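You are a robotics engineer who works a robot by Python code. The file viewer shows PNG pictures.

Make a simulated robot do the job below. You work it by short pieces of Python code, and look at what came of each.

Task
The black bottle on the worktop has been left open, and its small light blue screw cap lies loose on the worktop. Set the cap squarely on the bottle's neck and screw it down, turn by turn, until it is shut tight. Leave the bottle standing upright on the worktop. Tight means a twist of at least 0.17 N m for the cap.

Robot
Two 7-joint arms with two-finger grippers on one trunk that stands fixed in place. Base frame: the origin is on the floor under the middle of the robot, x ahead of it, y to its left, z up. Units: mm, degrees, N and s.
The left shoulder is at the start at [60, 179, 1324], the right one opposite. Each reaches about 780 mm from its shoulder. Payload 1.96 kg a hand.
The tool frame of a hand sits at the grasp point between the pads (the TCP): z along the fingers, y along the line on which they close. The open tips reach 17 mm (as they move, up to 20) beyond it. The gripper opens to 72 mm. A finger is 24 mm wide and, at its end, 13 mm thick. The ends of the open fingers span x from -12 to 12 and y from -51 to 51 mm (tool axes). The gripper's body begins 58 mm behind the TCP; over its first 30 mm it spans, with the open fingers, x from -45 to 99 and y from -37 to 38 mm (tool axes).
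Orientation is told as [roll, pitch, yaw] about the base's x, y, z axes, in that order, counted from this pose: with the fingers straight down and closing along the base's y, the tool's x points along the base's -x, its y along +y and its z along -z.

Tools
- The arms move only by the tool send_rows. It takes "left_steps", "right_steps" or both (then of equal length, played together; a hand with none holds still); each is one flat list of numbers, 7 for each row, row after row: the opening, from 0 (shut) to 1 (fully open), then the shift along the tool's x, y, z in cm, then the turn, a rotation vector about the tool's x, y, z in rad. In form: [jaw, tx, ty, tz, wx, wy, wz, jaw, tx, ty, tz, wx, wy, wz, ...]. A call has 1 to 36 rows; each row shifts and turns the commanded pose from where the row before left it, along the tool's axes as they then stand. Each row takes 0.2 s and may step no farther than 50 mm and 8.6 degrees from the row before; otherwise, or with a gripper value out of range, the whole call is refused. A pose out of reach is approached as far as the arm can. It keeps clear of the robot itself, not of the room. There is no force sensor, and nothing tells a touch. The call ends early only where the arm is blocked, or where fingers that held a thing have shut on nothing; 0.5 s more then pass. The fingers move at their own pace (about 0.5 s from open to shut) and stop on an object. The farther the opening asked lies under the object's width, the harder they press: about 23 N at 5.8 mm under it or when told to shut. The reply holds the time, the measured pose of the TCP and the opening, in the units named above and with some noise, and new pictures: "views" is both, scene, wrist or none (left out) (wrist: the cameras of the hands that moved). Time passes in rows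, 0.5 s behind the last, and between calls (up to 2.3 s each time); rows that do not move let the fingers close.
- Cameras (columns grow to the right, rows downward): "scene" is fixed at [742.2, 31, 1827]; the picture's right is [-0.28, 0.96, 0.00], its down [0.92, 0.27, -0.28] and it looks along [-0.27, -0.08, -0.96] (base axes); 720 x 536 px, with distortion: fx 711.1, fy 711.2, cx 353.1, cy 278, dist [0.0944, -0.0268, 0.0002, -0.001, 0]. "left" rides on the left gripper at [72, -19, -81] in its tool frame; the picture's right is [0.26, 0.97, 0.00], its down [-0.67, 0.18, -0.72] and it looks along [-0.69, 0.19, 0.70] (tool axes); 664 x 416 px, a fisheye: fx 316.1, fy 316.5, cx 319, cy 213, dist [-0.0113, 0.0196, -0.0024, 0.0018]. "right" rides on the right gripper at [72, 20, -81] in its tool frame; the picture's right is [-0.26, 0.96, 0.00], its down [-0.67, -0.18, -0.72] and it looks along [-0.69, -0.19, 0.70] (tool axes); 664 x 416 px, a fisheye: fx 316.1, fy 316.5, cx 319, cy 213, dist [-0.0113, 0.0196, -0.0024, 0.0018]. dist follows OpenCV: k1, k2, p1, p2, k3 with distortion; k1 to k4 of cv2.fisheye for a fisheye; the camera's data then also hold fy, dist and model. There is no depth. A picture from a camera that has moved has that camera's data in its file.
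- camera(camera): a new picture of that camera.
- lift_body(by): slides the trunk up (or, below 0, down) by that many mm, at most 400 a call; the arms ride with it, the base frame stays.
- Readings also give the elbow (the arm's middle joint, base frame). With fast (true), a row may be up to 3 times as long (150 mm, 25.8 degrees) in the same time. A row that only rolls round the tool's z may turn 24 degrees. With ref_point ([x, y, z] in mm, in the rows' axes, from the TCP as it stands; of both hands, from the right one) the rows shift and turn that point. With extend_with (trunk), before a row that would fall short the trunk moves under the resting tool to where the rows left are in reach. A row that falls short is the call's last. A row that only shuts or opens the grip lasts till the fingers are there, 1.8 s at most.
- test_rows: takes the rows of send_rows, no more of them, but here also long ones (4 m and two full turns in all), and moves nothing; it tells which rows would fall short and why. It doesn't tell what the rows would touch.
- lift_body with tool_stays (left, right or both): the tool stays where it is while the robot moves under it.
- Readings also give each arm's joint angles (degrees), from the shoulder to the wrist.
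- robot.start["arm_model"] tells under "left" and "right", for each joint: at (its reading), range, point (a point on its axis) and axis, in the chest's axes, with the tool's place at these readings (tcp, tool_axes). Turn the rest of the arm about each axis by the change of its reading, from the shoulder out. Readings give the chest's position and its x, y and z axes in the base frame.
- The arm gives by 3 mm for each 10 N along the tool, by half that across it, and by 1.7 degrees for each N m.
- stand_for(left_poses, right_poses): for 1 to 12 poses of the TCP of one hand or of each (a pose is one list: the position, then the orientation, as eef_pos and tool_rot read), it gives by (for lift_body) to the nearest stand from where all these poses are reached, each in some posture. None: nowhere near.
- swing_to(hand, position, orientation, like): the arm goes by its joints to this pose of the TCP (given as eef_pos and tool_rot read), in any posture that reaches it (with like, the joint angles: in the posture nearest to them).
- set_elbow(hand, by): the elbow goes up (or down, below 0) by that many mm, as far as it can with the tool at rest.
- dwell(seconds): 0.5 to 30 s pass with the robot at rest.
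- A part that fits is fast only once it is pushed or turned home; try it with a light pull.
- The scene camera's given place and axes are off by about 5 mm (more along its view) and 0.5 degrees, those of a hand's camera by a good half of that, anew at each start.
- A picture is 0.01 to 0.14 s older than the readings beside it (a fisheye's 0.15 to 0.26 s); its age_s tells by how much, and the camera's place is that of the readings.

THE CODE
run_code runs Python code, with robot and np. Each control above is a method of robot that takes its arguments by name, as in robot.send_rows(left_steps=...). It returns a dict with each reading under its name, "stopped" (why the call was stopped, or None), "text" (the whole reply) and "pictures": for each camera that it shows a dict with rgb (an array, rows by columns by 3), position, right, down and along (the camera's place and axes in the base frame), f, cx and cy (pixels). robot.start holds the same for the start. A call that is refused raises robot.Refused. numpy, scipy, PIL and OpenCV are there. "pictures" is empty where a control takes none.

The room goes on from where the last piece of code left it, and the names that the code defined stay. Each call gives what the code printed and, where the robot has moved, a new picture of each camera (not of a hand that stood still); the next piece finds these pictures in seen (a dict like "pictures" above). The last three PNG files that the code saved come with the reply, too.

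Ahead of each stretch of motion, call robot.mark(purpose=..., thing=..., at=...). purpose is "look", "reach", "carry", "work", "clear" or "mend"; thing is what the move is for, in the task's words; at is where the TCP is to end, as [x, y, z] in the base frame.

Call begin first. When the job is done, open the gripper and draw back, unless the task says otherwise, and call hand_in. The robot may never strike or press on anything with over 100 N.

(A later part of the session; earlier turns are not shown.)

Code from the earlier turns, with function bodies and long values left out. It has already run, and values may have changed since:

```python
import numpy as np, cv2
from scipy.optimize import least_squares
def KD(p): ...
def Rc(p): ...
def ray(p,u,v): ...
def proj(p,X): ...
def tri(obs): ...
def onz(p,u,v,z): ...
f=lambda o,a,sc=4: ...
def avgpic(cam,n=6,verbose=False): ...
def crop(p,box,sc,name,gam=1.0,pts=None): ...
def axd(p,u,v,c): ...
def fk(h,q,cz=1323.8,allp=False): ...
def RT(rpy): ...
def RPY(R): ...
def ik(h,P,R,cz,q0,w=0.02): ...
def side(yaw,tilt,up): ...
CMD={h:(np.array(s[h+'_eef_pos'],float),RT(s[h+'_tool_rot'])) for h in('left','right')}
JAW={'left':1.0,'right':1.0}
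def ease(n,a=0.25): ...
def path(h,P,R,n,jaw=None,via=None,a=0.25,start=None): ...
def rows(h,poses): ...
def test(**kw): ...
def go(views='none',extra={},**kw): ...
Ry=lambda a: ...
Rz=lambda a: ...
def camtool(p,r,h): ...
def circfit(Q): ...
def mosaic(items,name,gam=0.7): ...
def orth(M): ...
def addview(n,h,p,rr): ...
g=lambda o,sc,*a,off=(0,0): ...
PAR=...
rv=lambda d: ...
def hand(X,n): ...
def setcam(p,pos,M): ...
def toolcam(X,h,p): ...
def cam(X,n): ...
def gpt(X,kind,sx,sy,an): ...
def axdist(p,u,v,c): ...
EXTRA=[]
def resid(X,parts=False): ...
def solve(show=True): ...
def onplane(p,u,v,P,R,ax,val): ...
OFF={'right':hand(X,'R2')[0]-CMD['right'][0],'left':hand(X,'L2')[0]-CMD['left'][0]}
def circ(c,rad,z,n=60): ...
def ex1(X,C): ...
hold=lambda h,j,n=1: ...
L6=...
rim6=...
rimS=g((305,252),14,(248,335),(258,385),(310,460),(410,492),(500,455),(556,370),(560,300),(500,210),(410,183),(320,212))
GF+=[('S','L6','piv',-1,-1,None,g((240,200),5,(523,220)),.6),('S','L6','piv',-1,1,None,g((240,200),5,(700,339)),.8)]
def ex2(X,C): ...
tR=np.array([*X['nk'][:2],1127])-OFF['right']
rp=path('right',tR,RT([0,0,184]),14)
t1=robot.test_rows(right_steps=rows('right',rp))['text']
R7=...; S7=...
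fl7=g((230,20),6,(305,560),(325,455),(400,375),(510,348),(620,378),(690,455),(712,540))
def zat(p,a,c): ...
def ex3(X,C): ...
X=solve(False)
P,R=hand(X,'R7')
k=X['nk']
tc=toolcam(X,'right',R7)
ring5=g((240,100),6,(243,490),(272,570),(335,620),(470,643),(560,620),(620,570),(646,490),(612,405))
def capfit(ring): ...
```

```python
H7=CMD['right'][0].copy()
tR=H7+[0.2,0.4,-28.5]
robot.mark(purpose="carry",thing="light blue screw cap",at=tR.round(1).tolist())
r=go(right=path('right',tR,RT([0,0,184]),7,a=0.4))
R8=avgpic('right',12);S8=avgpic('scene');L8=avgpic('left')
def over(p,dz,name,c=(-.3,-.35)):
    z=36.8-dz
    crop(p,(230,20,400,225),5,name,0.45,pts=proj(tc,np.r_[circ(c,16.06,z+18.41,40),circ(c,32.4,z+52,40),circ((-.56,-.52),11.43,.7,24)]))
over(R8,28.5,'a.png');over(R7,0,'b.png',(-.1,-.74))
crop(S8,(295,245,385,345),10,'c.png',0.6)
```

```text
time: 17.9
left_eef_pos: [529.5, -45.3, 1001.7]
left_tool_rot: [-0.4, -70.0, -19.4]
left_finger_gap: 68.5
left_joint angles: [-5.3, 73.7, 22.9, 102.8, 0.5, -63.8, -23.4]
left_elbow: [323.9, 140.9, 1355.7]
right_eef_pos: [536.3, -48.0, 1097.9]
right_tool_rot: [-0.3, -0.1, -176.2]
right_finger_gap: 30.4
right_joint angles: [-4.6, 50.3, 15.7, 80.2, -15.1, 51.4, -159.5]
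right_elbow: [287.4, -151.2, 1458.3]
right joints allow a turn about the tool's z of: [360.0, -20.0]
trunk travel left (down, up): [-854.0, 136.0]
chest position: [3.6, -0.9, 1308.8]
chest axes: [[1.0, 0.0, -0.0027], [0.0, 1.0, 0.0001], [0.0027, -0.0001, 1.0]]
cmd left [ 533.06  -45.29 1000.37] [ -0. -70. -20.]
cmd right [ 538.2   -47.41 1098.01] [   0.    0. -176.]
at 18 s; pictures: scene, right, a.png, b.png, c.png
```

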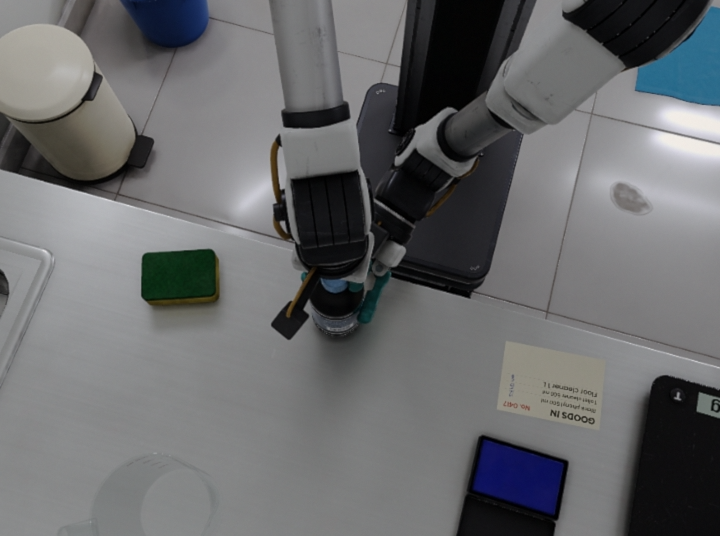

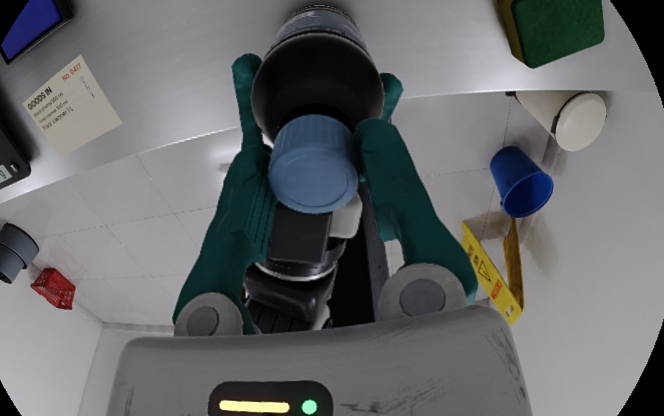

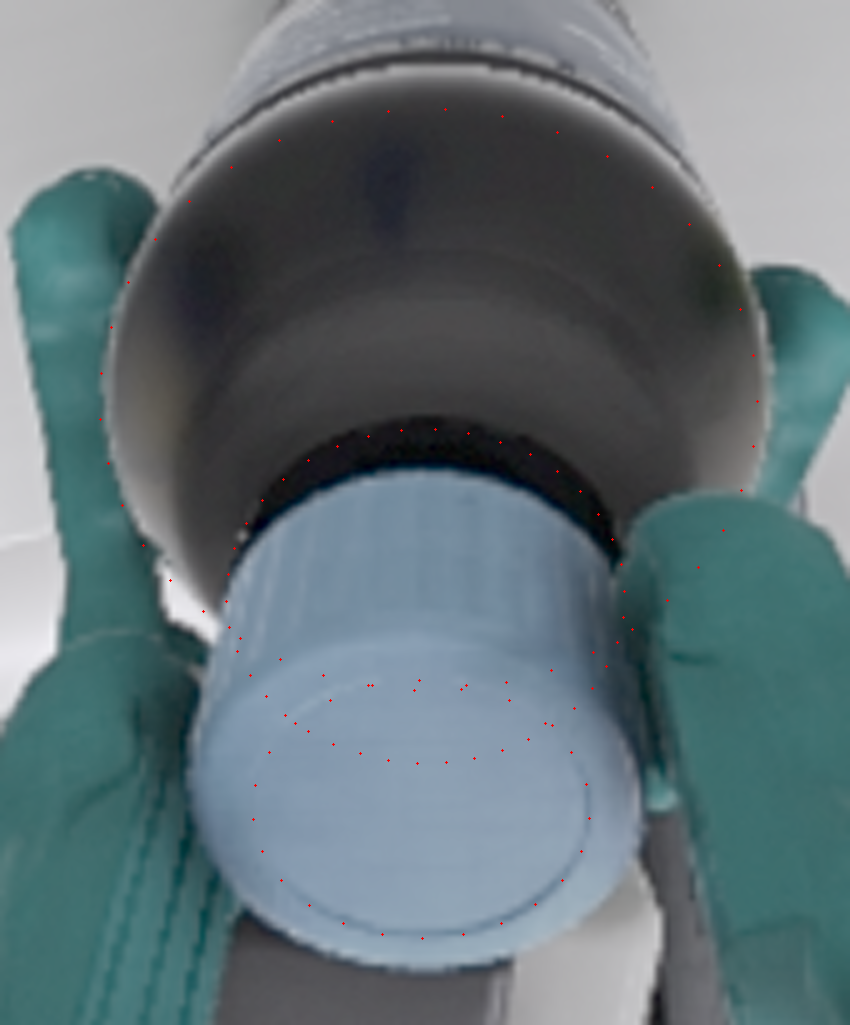

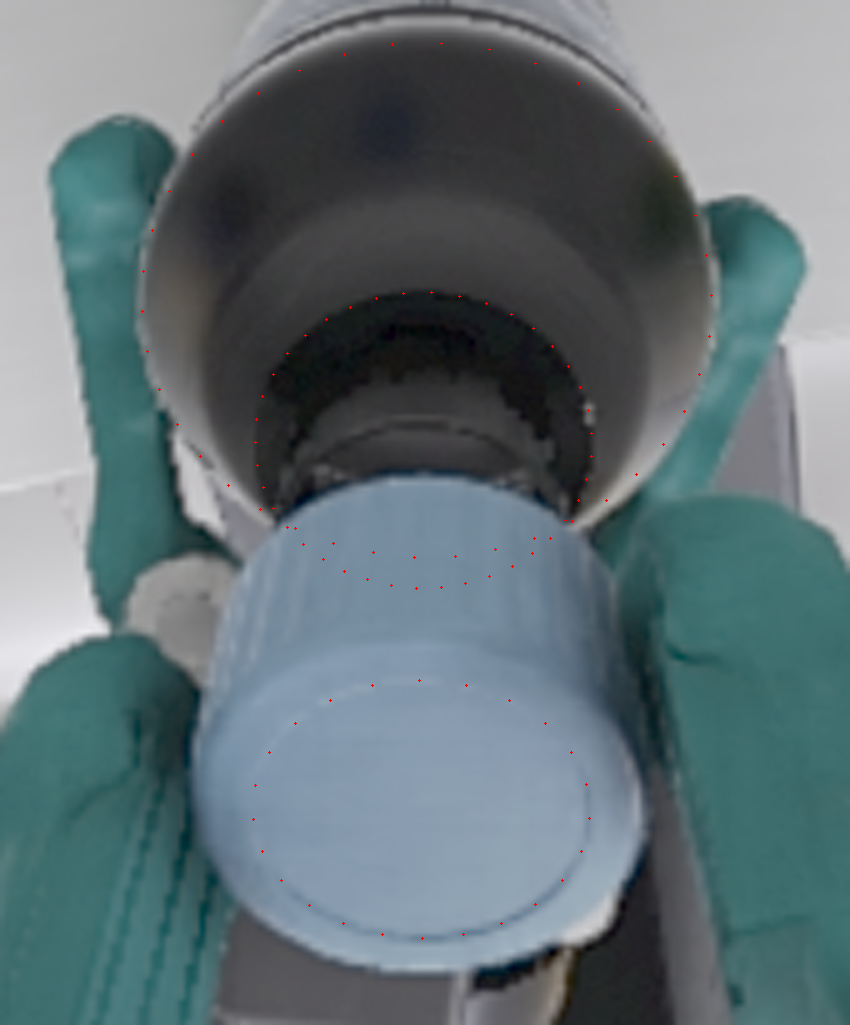

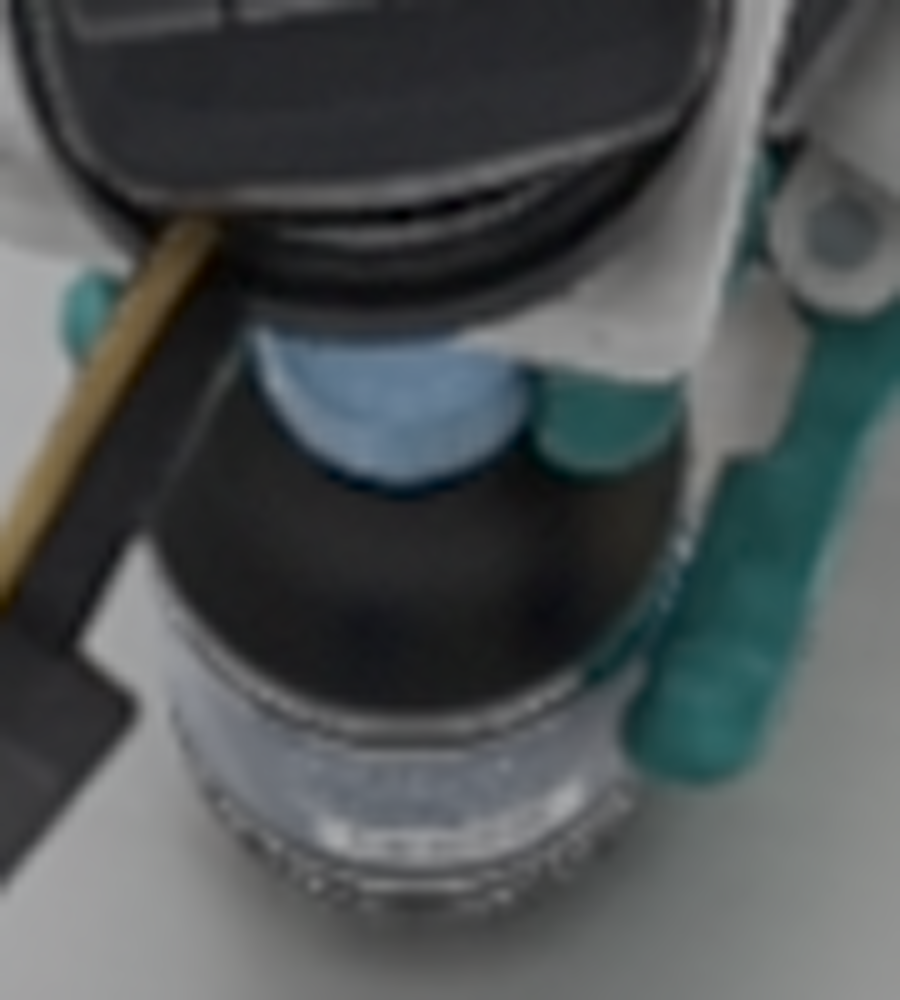

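```python
def gray(p,gam=0.6):
    a=(np.asarray(p['rgb'],float).mean(2)/255)**gam
    a=a-cv2.GaussianBlur(a,(0,0),8)
    return np.clip(128+a*400,0,255).astype(np.uint8)
def track(pa,pb,mask,n=200,q=0.02):
    ga,gb=gray(pa),gray(pb)
    p0=cv2.goodFeaturesToTrack(ga,n,q,7,mask=mask,blockSize=5)
    p1,st,e=cv2.calcOpticalFlowPyrLK(ga,gb,p0,None,winSize=(15,15),maxLevel=2,criteria=(3,50,0.001))
    ok=st[:,0]==1;return p0[ok,0].astype(float),p1[ok,0].astype(float)
def mk(*boxes):
    m=np.zeros((416,664),np.uint8)
    for x0,y0,x1,y1 in boxes:m[y0:y1,x0:x1]=255
    return m
REG={'tap':(45,25,145,175),'spray':(445,85,515,200),'scan':(485,260,585,360),'stamp':(585,145,635,215),'sock':(445,262,485,305),'label':(275,70,420,215)}
def leftload(pa,pb):
    tl=toolcam(X,'left',pa);P,R=hand(X,'L6');c=cam(X,'L6');A=[];Bp=[]
    for n,bx in REG.items():
        p0,p1=track(pa,pb,mk(bx),25,0.1);d=np.median(p1-p0,0);print(n,d,end='; ')
        if n=='label':continue
        for u,v in zip(p0,p1):
            if np.linalg.norm(v-u-d)>1:continue
            o,dd=ray(c,*u);xx={'tap':950,'spray':950,'scan':1080,'stamp':830,'sock':1100}[n]
            A.append(R.T@(o+dd*(xx-o[0])/dd[0]-P));Bp.append(v)
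    A=np.array(A);Bp=np.array(Bp)
    def res(x):
        W=A@R.T+P;return np.r_[(proj(tl,(W-P-x[:3])@(rv(x[3:])@R))-Bp).ravel()/.15,x[:3]/2]
    x=least_squares(res,np.zeros(6),loss='soft_l1').x
    print('\n left hand shift',x[:3],'turn (deg, base axes)',x[3:]);return x
leftload(L6,L8)
print(onz(cam(X,'R6'),0,0,0))
for nm,bx in {'capring':(275,160,355,215),'capside':(285,112,345,150),'fingL':(225,225,268,262),'fingR':(372,195,400,245)}.items():
    p0,p1=track(R7,R8,mk(bx),20,0.1);print(nm,np.median(p1-p0,0))
mosaic([(R7,(260,100,370,220),6),(R8,(260,100,370,220),6)],'a.png',1.0)
mosaic([(L6,(0,0,664,416),1),(L8,(0,0,664,416),1)],'b.png',0.7)
```

```text
tap [-0.33 -0.55]; spray [-0.73  0.1 ]; scan [-0.87  0.33]; stamp [-0.65  0.55]; sock [-0.86  0.17]; label [-1.34 -0.41]; 
 left hand shift [ 0.22  1.36 -0.43] turn (deg, base axes) [-0.14 -0.02 -0.02]
[1983.3  -483.39    0.  ]
capring [ 3.47 29.68]
capside [-1.68  6.4 ]
fingL [26.64 10.31]
fingR [-0.21  0.31]
at 18 s; pictures: a.png, b.png
```

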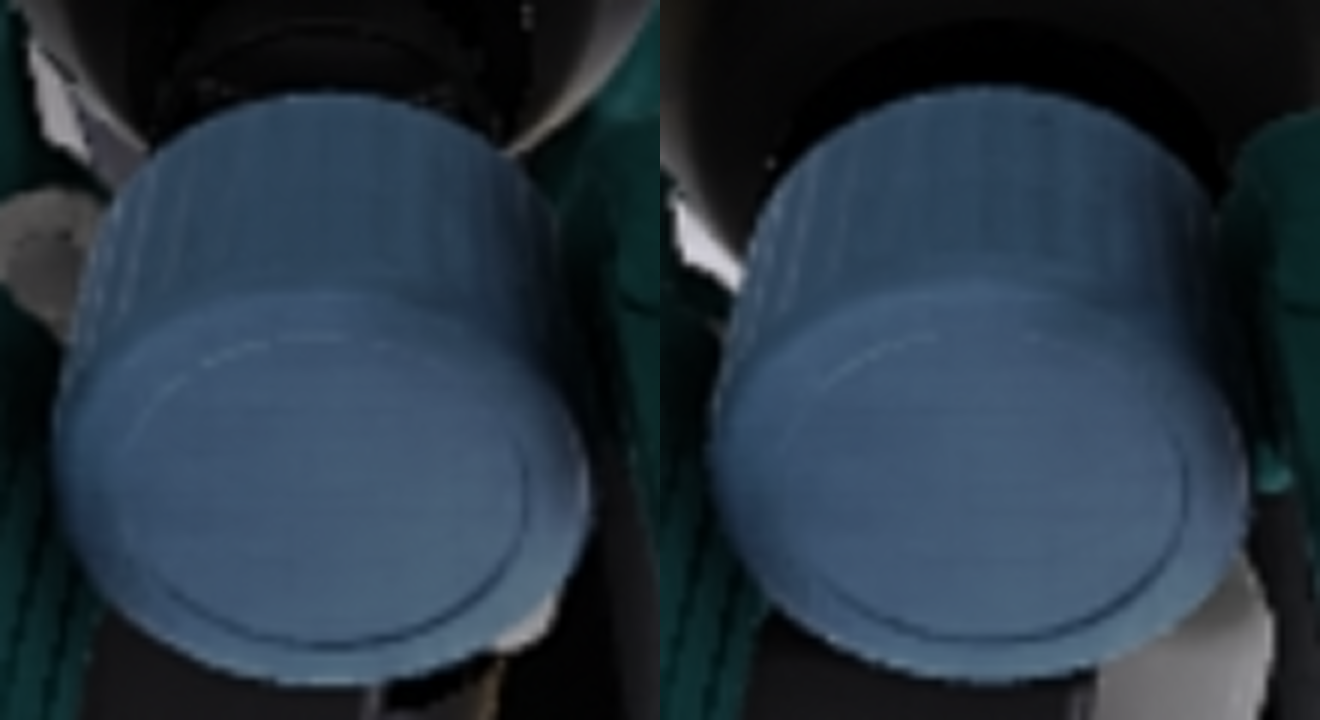

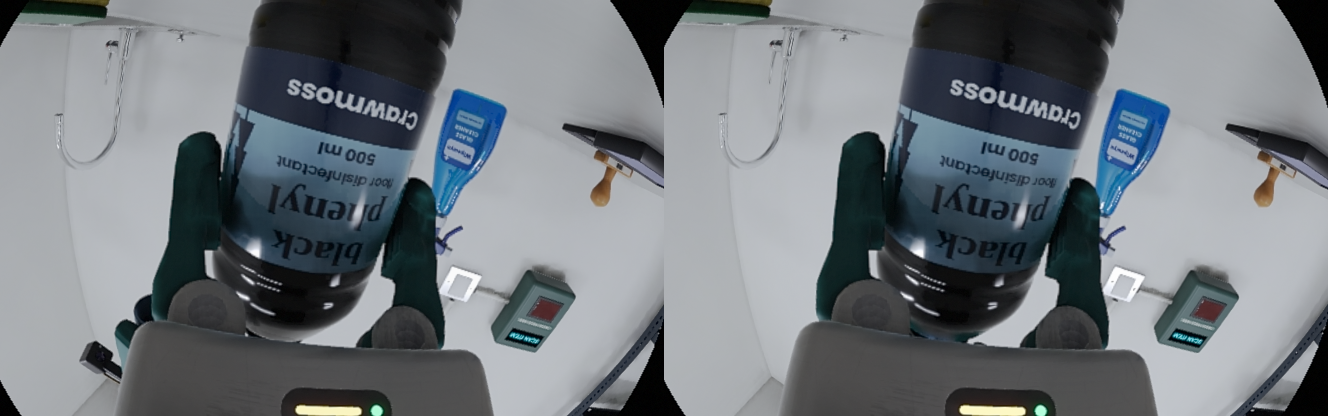

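```python
tR=CMD['right'][0]+[0,0,-2]
robot.mark(purpose="work",thing="light blue screw cap",at=tR.round(1).tolist())
r=go(right=path('right',tR,RT([0,0,184]),2,a=0.4))
R9=avgpic('right',12);S9=avgpic('scene');L9=avgpic('left')
def track(pa,pb,mask,n=200,q=0.02,lv=1):
    ga,gb=gray(pa),gray(pb)
    p0=cv2.goodFeaturesToTrack(ga,n,q,7,mask=mask,blockSize=5)
    p1,st,e=cv2.calcOpticalFlowPyrLK(ga,gb,p0,None,winSize=(15,15),maxLevel=lv,criteria=(3,50,0.001))
    ok=st[:,0]==1;return p0[ok,0].astype(float),p1[ok,0].astype(float)
leftload(L8,L9)
for nm,bx in {'card':(20,50,125,160),'sponge':(505,5,610,72),'basket':(28,265,80,312),'bucket':(488,143,556,220),'lfing':(228,50,258,80),'lbox':(262,235,335,275)}.items():
    p0,p1=track(R8,R9,mk(bx),20,0.1,0);print(nm,np.median(p1-p0,0))
def prof(p,v0=20,v1=125,u0=311,u1=322): return np.asarray(p['rgb'],float)[v0:v1,u0:u1].mean((1,2))
def edges(p):
    a=prof(p);d=np.gradient(np.sqrt(a));o=[]
    for i in range(1,len(d)-1):
        if abs(d[i])>.3 and abs(d[i])>=abs(d[i-1]) and abs(d[i])>abs(d[i+1]):
            o.append((round(float(20+i+.5*(d[i-1]-d[i+1])/(d[i-1]-2*d[i]+d[i+1])),2),round(float(d[i]),1)))
    return o
print(edges(R8));print(edges(R9))
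mosaic([(R8,(240,20,390,220),4),(R9,(240,20,390,220),4)],'a.png',.5)
```

```text
time: 18.3
left_eef_pos: [529.5, -45.1, 1001.7]
left_tool_rot: [-0.6, -69.9, -19.3]
left_finger_gap: 68.5
left_joint angles: [-5.3, 73.7, 22.9, 102.7, 0.4, -63.8, -23.3]
left_elbow: [324.6, 140.4, 1352.9]
right_eef_pos: [536.3, -47.7, 1097.9]
right_tool_rot: [-0.2, 0.0, -176.2]
right_finger_gap: 30.4
right_joint angles: [-4.7, 50.3, 15.6, 80.1, -15.2, 51.5, -159.4]
right_elbow: [285.0, -149.3, 1456.4]
right joints allow a turn about the tool's z of: [360.0, -20.0]
trunk travel left (down, up): [-854.0, 136.0]
chest position: [3.4, -0.9, 1308.9]
chest axes: [[1.0, 0.0, -0.0026], [0.0, 1.0, 0.0001], [0.0026, -0.0001, 1.0]]
cmd left [ 533.06  -45.29 1000.37] [ -0. -70. -20.]
cmd right [ 538.2   -47.41 1096.01] [   0.    0. -176.]
tap [-0.28  0.04]; spray [-0.12  0.14]; scan [-0.23  0.12]; stamp [-0.19  0.17]; sock [-0.2   0.14]; label [-0.63 -0.35]; 
 left hand shift [ 0.12 -0.35  0.25] turn (deg, base axes) [-0.02  0.07  0.06]
card [-0.48  0.42]
sponge [0.71 0.53]
basket [ 0.13 -0.24]
bucket [0.36 0.09]
lfing [-0.65  0.38]
lbox [-0.27  1.42]
[(24.91, -1.0), (29.57, -1.7), (32.34, 2.7), (35.25, -1.5), (102.76, -0.9), (113.61, 2.8)]
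[(25.07, -1.0), (29.84, -1.9), (32.36, 2.9), (35.3, -1.5), (105.82, -0.6), (113.64, 2.8)]
at 18 s; pictures: scene, a.png
```

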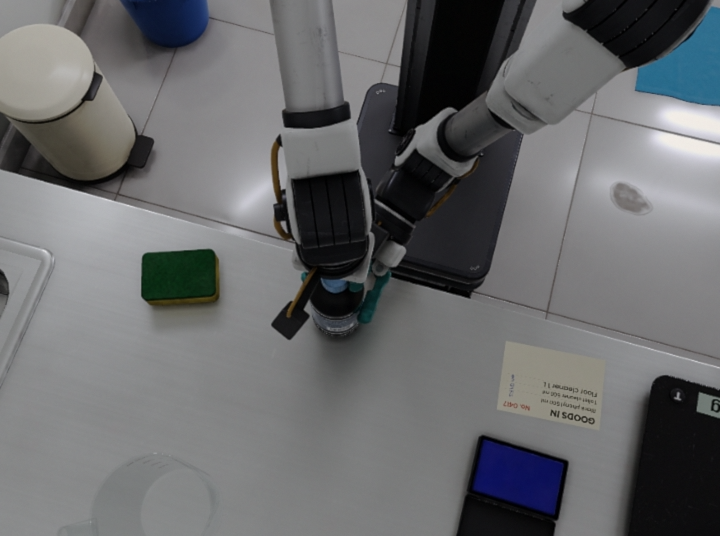

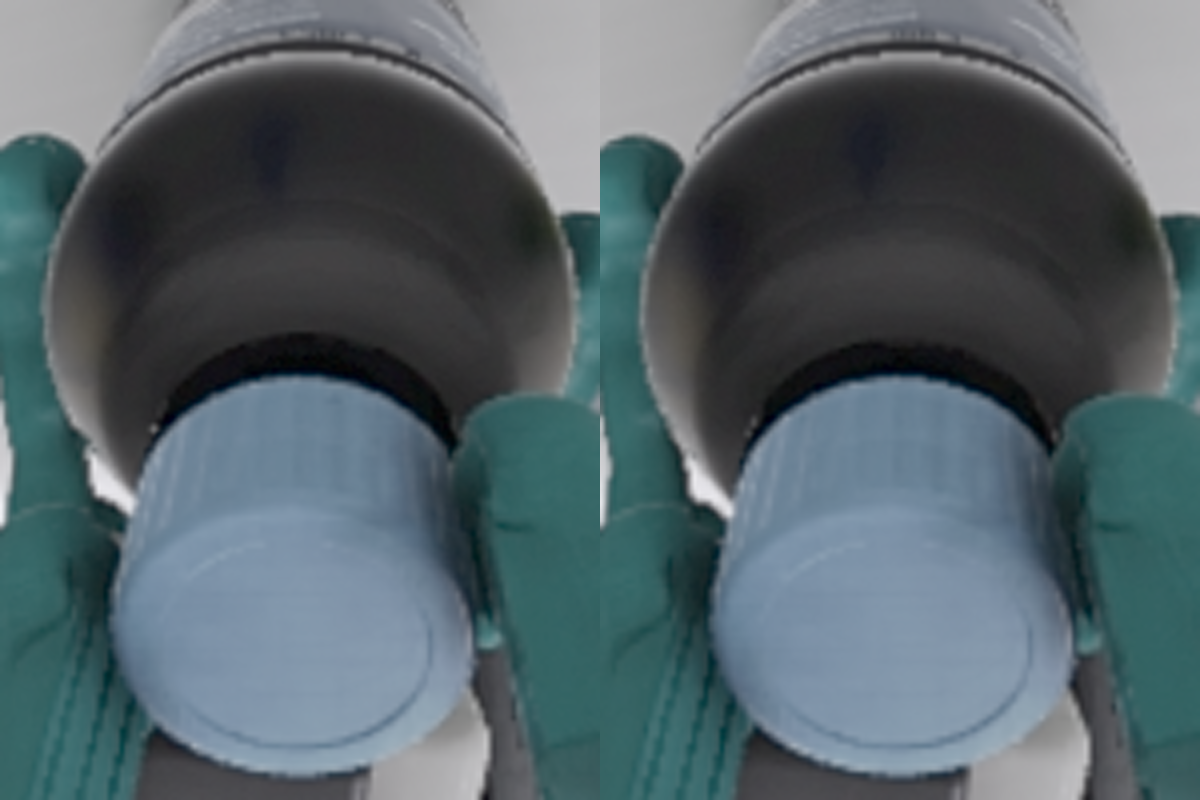

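```python
def twist(deg,dz,n,jaw=None,a=0.15,dxy=(0,0),start=None):
    p0,r0=start or CMD['right'];j=JAW['right'] if jaw is None else jaw
    return [(j,p0+np.array([*dxy,dz])*u,Rz(-deg*u)@r0) for u in ease(n,a)]
rp=twist(250,-2.2,17)
t1=robot.test_rows(right_steps=rows('right',rp))['text'];print(t1)
if 'every row' in t1:
    robot.mark(purpose="work",thing="light blue screw cap",at=rp[-1][1].round(1).tolist())
    r=go(right=rp)
    R10=avgpic('right',10);S10=avgpic('scene');L10=avgpic('left')
    leftload(L9,L10);print(edges(R10));print(R10['position'],R9['position'])
    mosaic([(R9,(240,20,390,220),4),(R10,(240,20,390,220),4)],'a.png',.5)
```

```text
every row is in reach
time: 22.0
left_eef_pos: [528.8, -43.8, 1001.2]
left_tool_rot: [-0.3, -70.0, -19.6]
left_finger_gap: 68.5
left_joint angles: [-5.3, 73.8, 22.8, 102.8, 0.4, -63.9, -23.3]
left_elbow: [324.6, 140.4, 1352.9]
right_eef_pos: [537.3, -48.2, 1094.5]
right_tool_rot: [-0.2, -0.1, -66.2]
right_finger_gap: 30.4
right_joint angles: [-36.0, 54.5, -31.0, 79.4, 30.8, 54.7, 63.8]
right_elbow: [258.5, -52.8, 1442.4]
right joints allow a turn about the tool's z of: [110.0, -270.0]
trunk travel left (down, up): [-854.0, 136.0]
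chest position: [2.5, 0.6, 1308.7]
chest axes: [[1.0, 0.0, -0.002], [0.0, 1.0, -0.0002], [0.002, 0.0002, 1.0]]
cmd left [ 533.06  -45.29 1000.37] [ -0. -70. -20.]
cmd right [ 538.2   -47.41 1093.81] [  0.   0. -66.]
tap [0.15 0.19]; spray [-0.57 -0.57]; scan [-0.09 -0.68]; stamp [-0.65 -0.76]; sock [-0.09 -0.64]; label [ 0.02 -0.21]; 
 left hand shift [-1.07  1.16 -0.37] turn (deg, base axes) [ 0.07 -0.09 -0.02]
[(26.49, 0.5), (32.0, -2.3), (34.7, 1.6), (37.72, -1.0), (82.72, 2.3), (85.13, -2.3), (106.88, -0.4), (113.59, 2.9)]
[ 525.7   25.3 1175.3] [ 609.8  -62.7 1177.7]
at 22 s; pictures: scene, right, a.png
```

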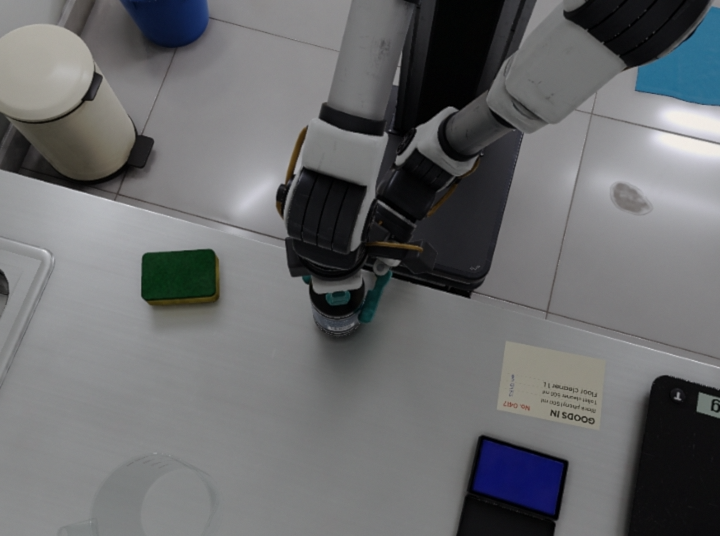

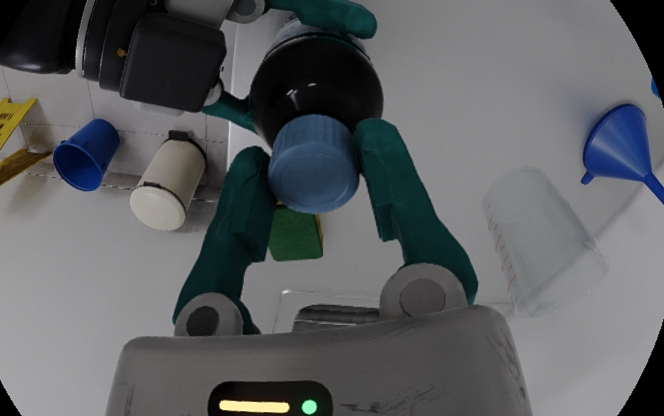

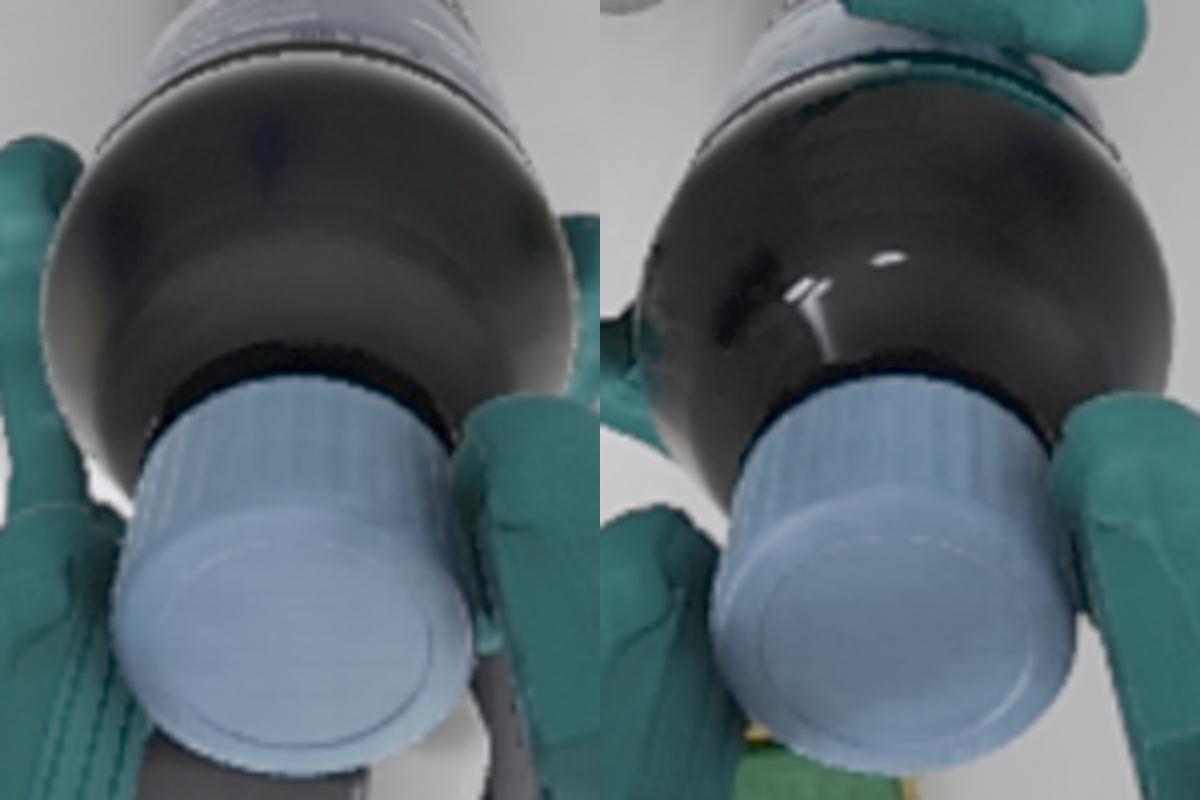

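```python
rp=twist(95,-1.0,7,a=0.25)
t1=robot.test_rows(right_steps=rows('right',rp))['text'];print(t1)
if 'every row' in t1:
    robot.mark(purpose="work",thing="light blue screw cap",at=rp[-1][1].round(1).tolist())
    r=go(right=rp)
    R11=avgpic('right',10);S11=avgpic('scene');L11=avgpic('left')
    leftload(L10,L11);print(edges(R11));print(R11['position'])
    mosaic([(R9,(240,20,390,220),4),(R11,(240,20,390,220),4)],'a.png',.5)
```

```text
every row is in reach
time: 23.8
left_eef_pos: [529.8, -44.6, 1002.8]
left_tool_rot: [-0.1, -70.0, -19.8]
left_finger_gap: 68.5
left_joint angles: [-5.2, 73.5, 22.9, 102.9, 0.5, -63.8, -23.4]
left_elbow: [324.6, 140.4, 1352.9]
right_eef_pos: [536.6, -47.6, 1095.9]
right_tool_rot: [0.1, 0.4, -161.3]
right_finger_gap: 30.4
right_joint angles: [-38.3, 55.0, -34.3, 80.3, 34.2, 54.8, 156.9]
right_elbow: [261.8, -47.3, 1438.9]
right joints allow a turn about the tool's z of: [10.0, -360.0]
trunk travel left (down, up): [-854.0, 136.0]
chest position: [3.1, 0.7, 1307.1]
chest axes: [[1.0, 0.0, -0.0022], [0.0, 1.0, -0.0002], [0.0022, 0.0002, 1.0]]
cmd left [ 533.06  -45.29 1000.37] [ -0. -70. -20.]
cmd right [ 538.2   -47.41 1092.81] [   0.    0. -161.]
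tap [-0.02  0.01]; spray [ 0.48 -0.12]; scan [0.48 0.01]; stamp [ 0.7  -0.06]; sock [ 0.45 -0.07]; label [0.05 0.56]; 
 left hand shift [ 0.76 -0.29  0.03] turn (deg, base axes) [ 0.04 -0.05 -0.03]
[(27.69, -0.8), (29.78, 0.9), (32.14, -2.6), (35.31, 2.3), (38.26, -1.5), (108.03, -0.7), (113.59, 2.8)]
[ 609.9  -43.2 1175. ]
at 24 s; pictures: scene, right, a.png
```

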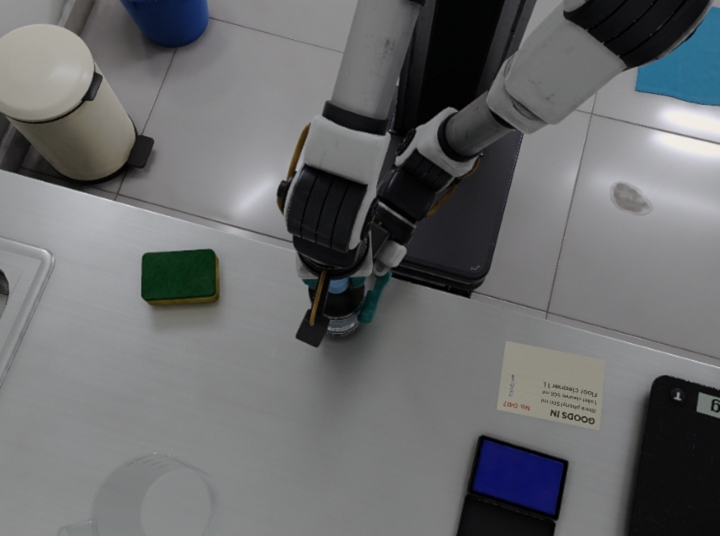

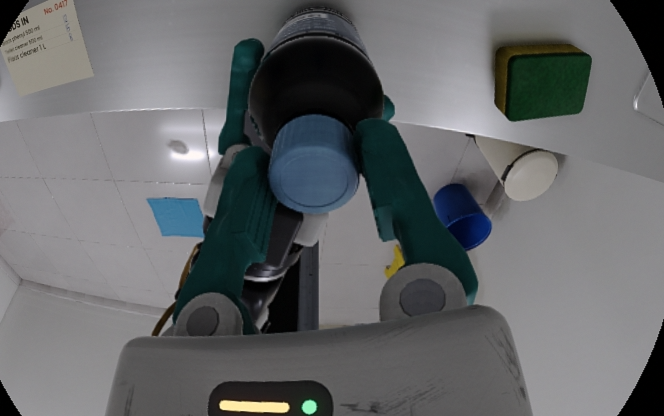

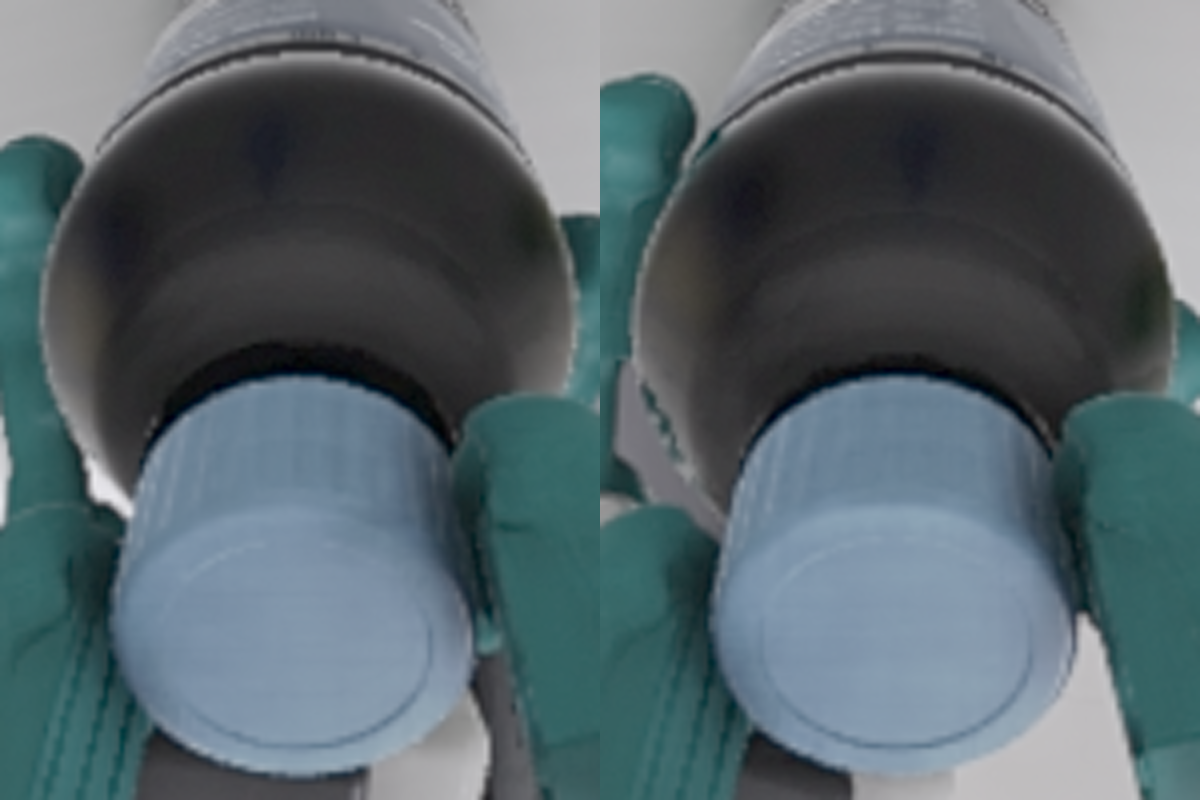

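```python
p0,r0=CMD['right']
op=[(0.62,p0,r0)]
back=twist(-335,3.2,17,jaw=0.62,a=0.13)
rp=op+back
t1=robot.test_rows(right_steps=rows('right',rp))['text'];print(t1)
if 'every row' in t1:
    robot.mark(purpose="work",thing="light blue screw cap",at=rp[-1][1].round(1).tolist())
    r=go(right=rp)
    R12=avgpic('right',10);S12=avgpic('scene');L12=avgpic('left')
    leftload(L11,L12);print(edges(R12));print(R12['position'])
    over(R12,31,'a.png')
```

```text
every row is in reach
time: 28.5
left_eef_pos: [529.3, -45.6, 1001.3]
left_tool_rot: [0.1, -70.0, -20.0]
left_finger_gap: 68.5
left_joint angles: [-5.4, 73.7, 22.9, 102.8, 0.6, -63.9, -23.5]
left_elbow: [326.9, 139.3, 1351.5]
right_eef_pos: [537.0, -46.7, 1094.3]
right_tool_rot: [-0.2, 0.1, 174.0]
right_finger_gap: 43.9
right_joint angles: [5.7, 54.1, 31.6, 80.5, -31.5, 54.0, -140.2]
right_elbow: [298.8, -186.8, 1445.4]
right joints allow a turn about the tool's z of: [350.0, -30.0]
trunk travel left (down, up): [-854.0, 136.0]
chest position: [3.3, -1.0, 1309.4]
chest axes: [[1.0, 0.0, -0.0027], [0.0, 1.0, 0.0002], [0.0027, -0.0002, 1.0]]
cmd left [ 533.06  -45.29 1000.37] [ -0. -70. -20.]
cmd right [ 538.2   -47.41 1096.01] [  0.   0. 174.]
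tap [0.25 0.59]; spray [0.68 0.1 ]; scan [ 0.74 -0.15]; stamp [ 0.62 -0.19]; sock [0.77 0.02]; label [-0.01  0.12]; 
 left hand shift [-0.03 -1.1  -0.1 ] turn (deg, base axes) [ 0.12 -0.   -0.01]
[(24.48, -0.4), (29.26, -1.8), (32.32, 2.6), (35.25, -1.5), (105.27, -0.6), (107.57, -0.3), (111.08, 2.9)]
[ 605.   -75.3 1175.4]
at 28 s; pictures: scene, right, a.png
```

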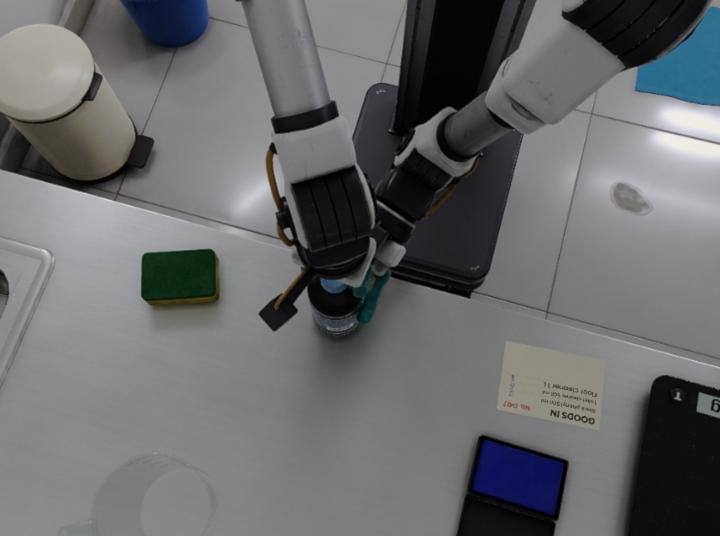

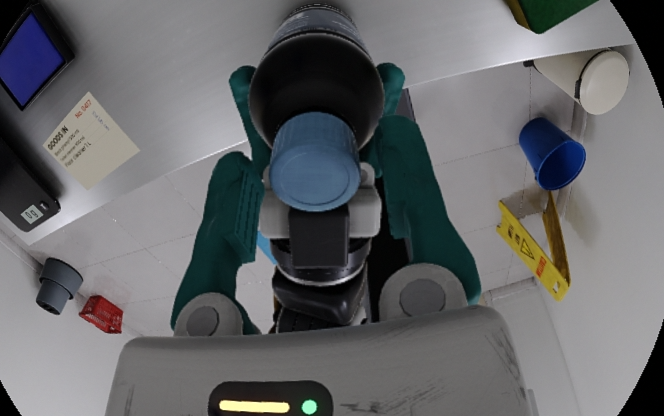

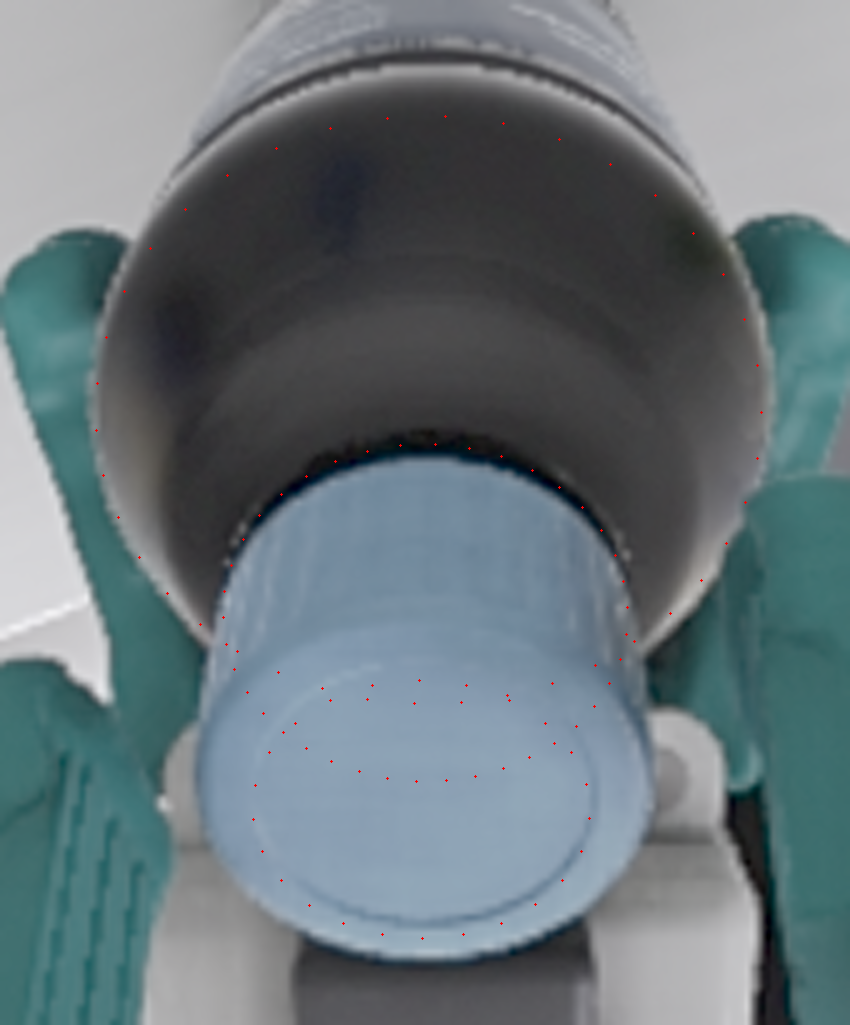

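```python
rp=hold('right',0)+twist(180,-2.0,15,jaw=0,a=0.15,dxy=(0.5,-0.3))
t1=robot.test_rows(right_steps=rows('right',rp))['text'];print(t1)
if 'every row' in t1:
    robot.mark(purpose="work",thing="light blue screw cap",at=rp[-1][1].round(1).tolist())
    r=go(right=rp)
    R13=avgpic('right',10);S13=avgpic('scene');L13=avgpic('left')
    leftload(L12,L13);print(edges(R13));print(R13['position'])
    mosaic([(R12,(240,20,390,220),4),(R13,(240,20,390,220),4)],'a.png',.5)
    mosaic([(L12,(0,0,664,416),1),(L13,(0,0,664,416),1)],'b.png',0.7)
```

```text
every row is in reach
time: 32.4
left_eef_pos: [527.2, -44.7, 1002.1]
left_tool_rot: [0.9, -70.3, -21.6]
left_finger_gap: 65.6
left_joint angles: [-5.3, 73.8, 22.5, 103.0, -0.7, -64.2, -23.2]
left_elbow: [323.7, 141.9, 1355.5]
right_eef_pos: [538.2, -47.2, 1096.5]
right_tool_rot: [0.1, -0.3, -5.3]
right_finger_gap: 29.7
right_joint angles: [-18.7, 49.9, -5.0, 79.5, 4.9, 50.5, 17.7]
right_elbow: [277.2, -107.8, 1458.0]
right joints allow a turn about the tool's z of: [170.0, -210.0]
trunk travel left (down, up): [-854.0, 136.0]
chest position: [1.5, 0.3, 1309.2]
chest axes: [[1.0, 0.0, -0.0014], [0.0, 1.0, -0.0001], [0.0014, 0.0001, 1.0]]
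cmd left [ 533.06  -45.29 1000.37] [ -0. -70. -20.]
cmd right [ 538.7   -47.71 1094.01] [ 0.  0. -6.]
tap [ 4.75 -1.02]; spray [ 3.37 -1.51]; scan [ 3.3  -0.72]; stamp [ 3.52 -1.02]; sock [ 3.52 -1.23]; label [ 1.8  -9.22]; 
 left hand shift [-2.16  1.03  0.07] turn (deg, base axes) [ 0.1  -0.56 -0.77]
[(28.94, 2.1), (35.95, -1.8), (64.25, -0.3), (89.28, 2.2), (103.13, 0.5)]
[ 466.5  -21.7 1175.9]
at 32 s; pictures: scene, right, a.png, b.png
```

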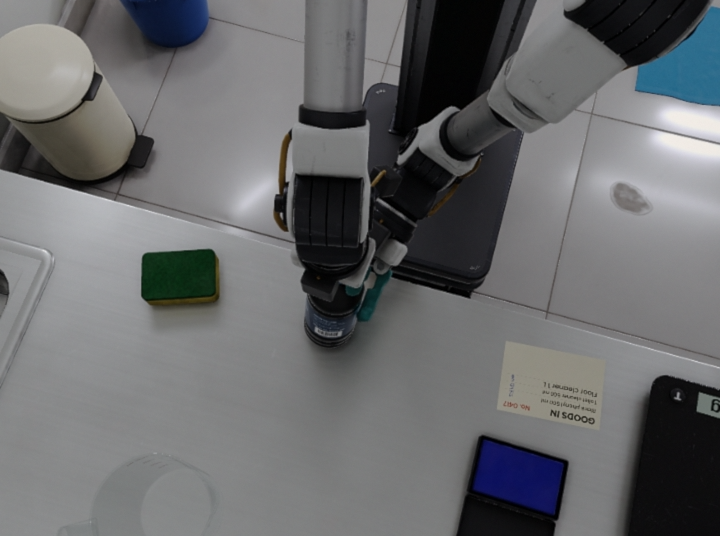

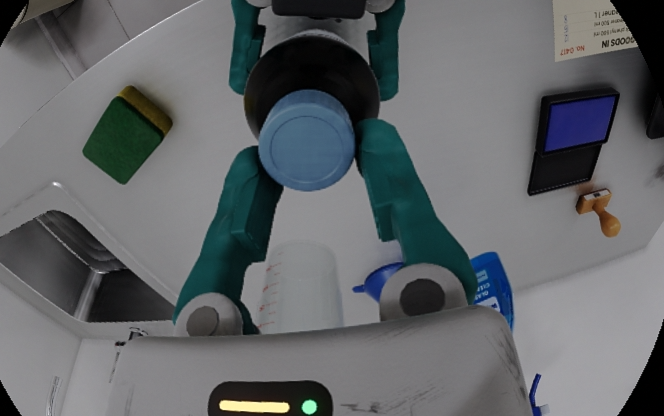

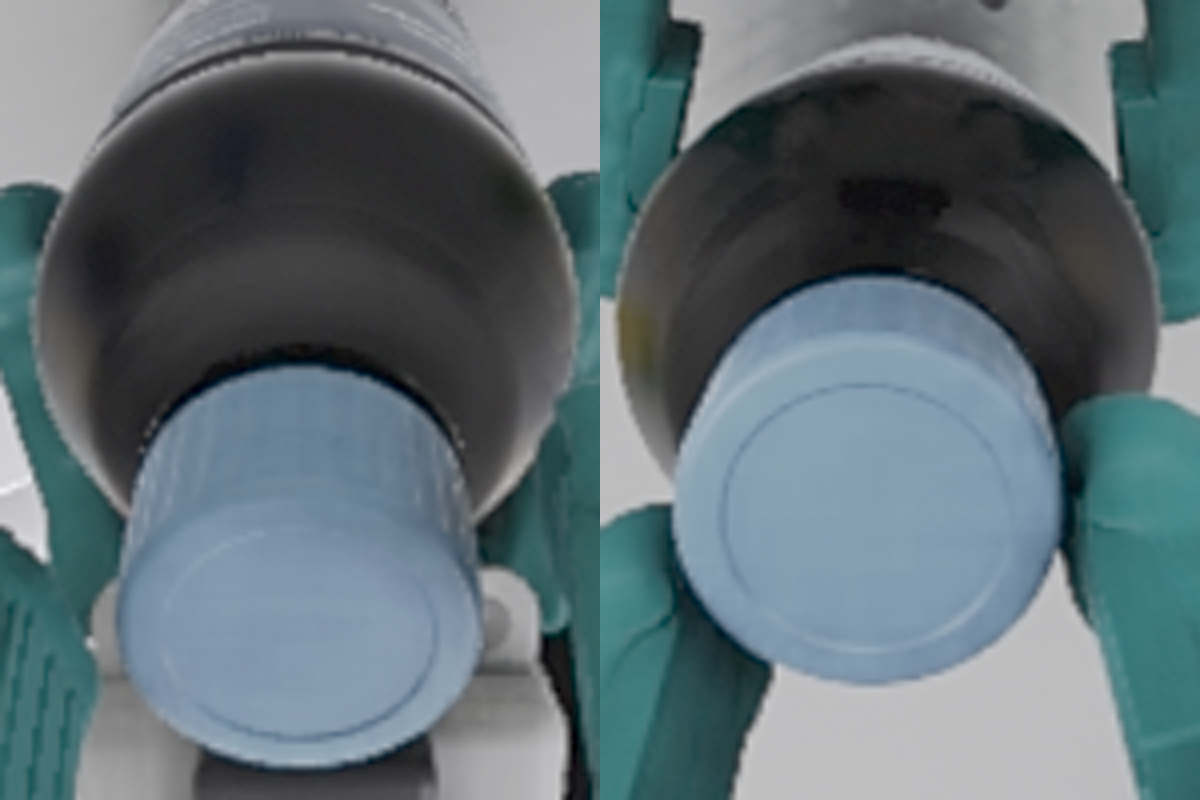

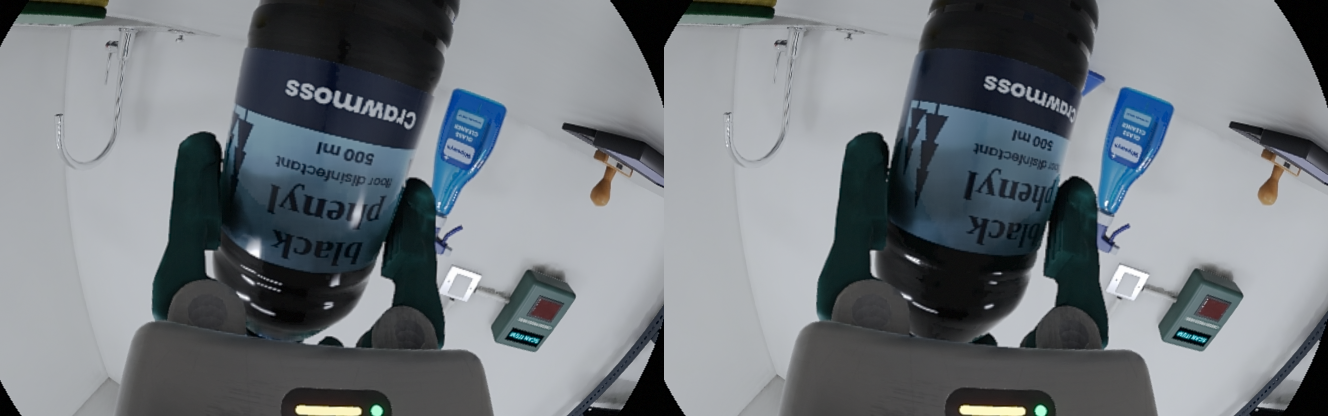

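```python
crop(R13,(215,0,420,205),5,'a.png',0.5)
crop(L13,(130,0,500,360),3,'b.png',0.5)
crop(S13,(290,255,400,365),9,'c.png',0.6,pts=proj(cam(X,'S'),circ(X['nk'],32,913,40)))
```

```text
at 32 s; pictures: a.png, b.png, c.png
```

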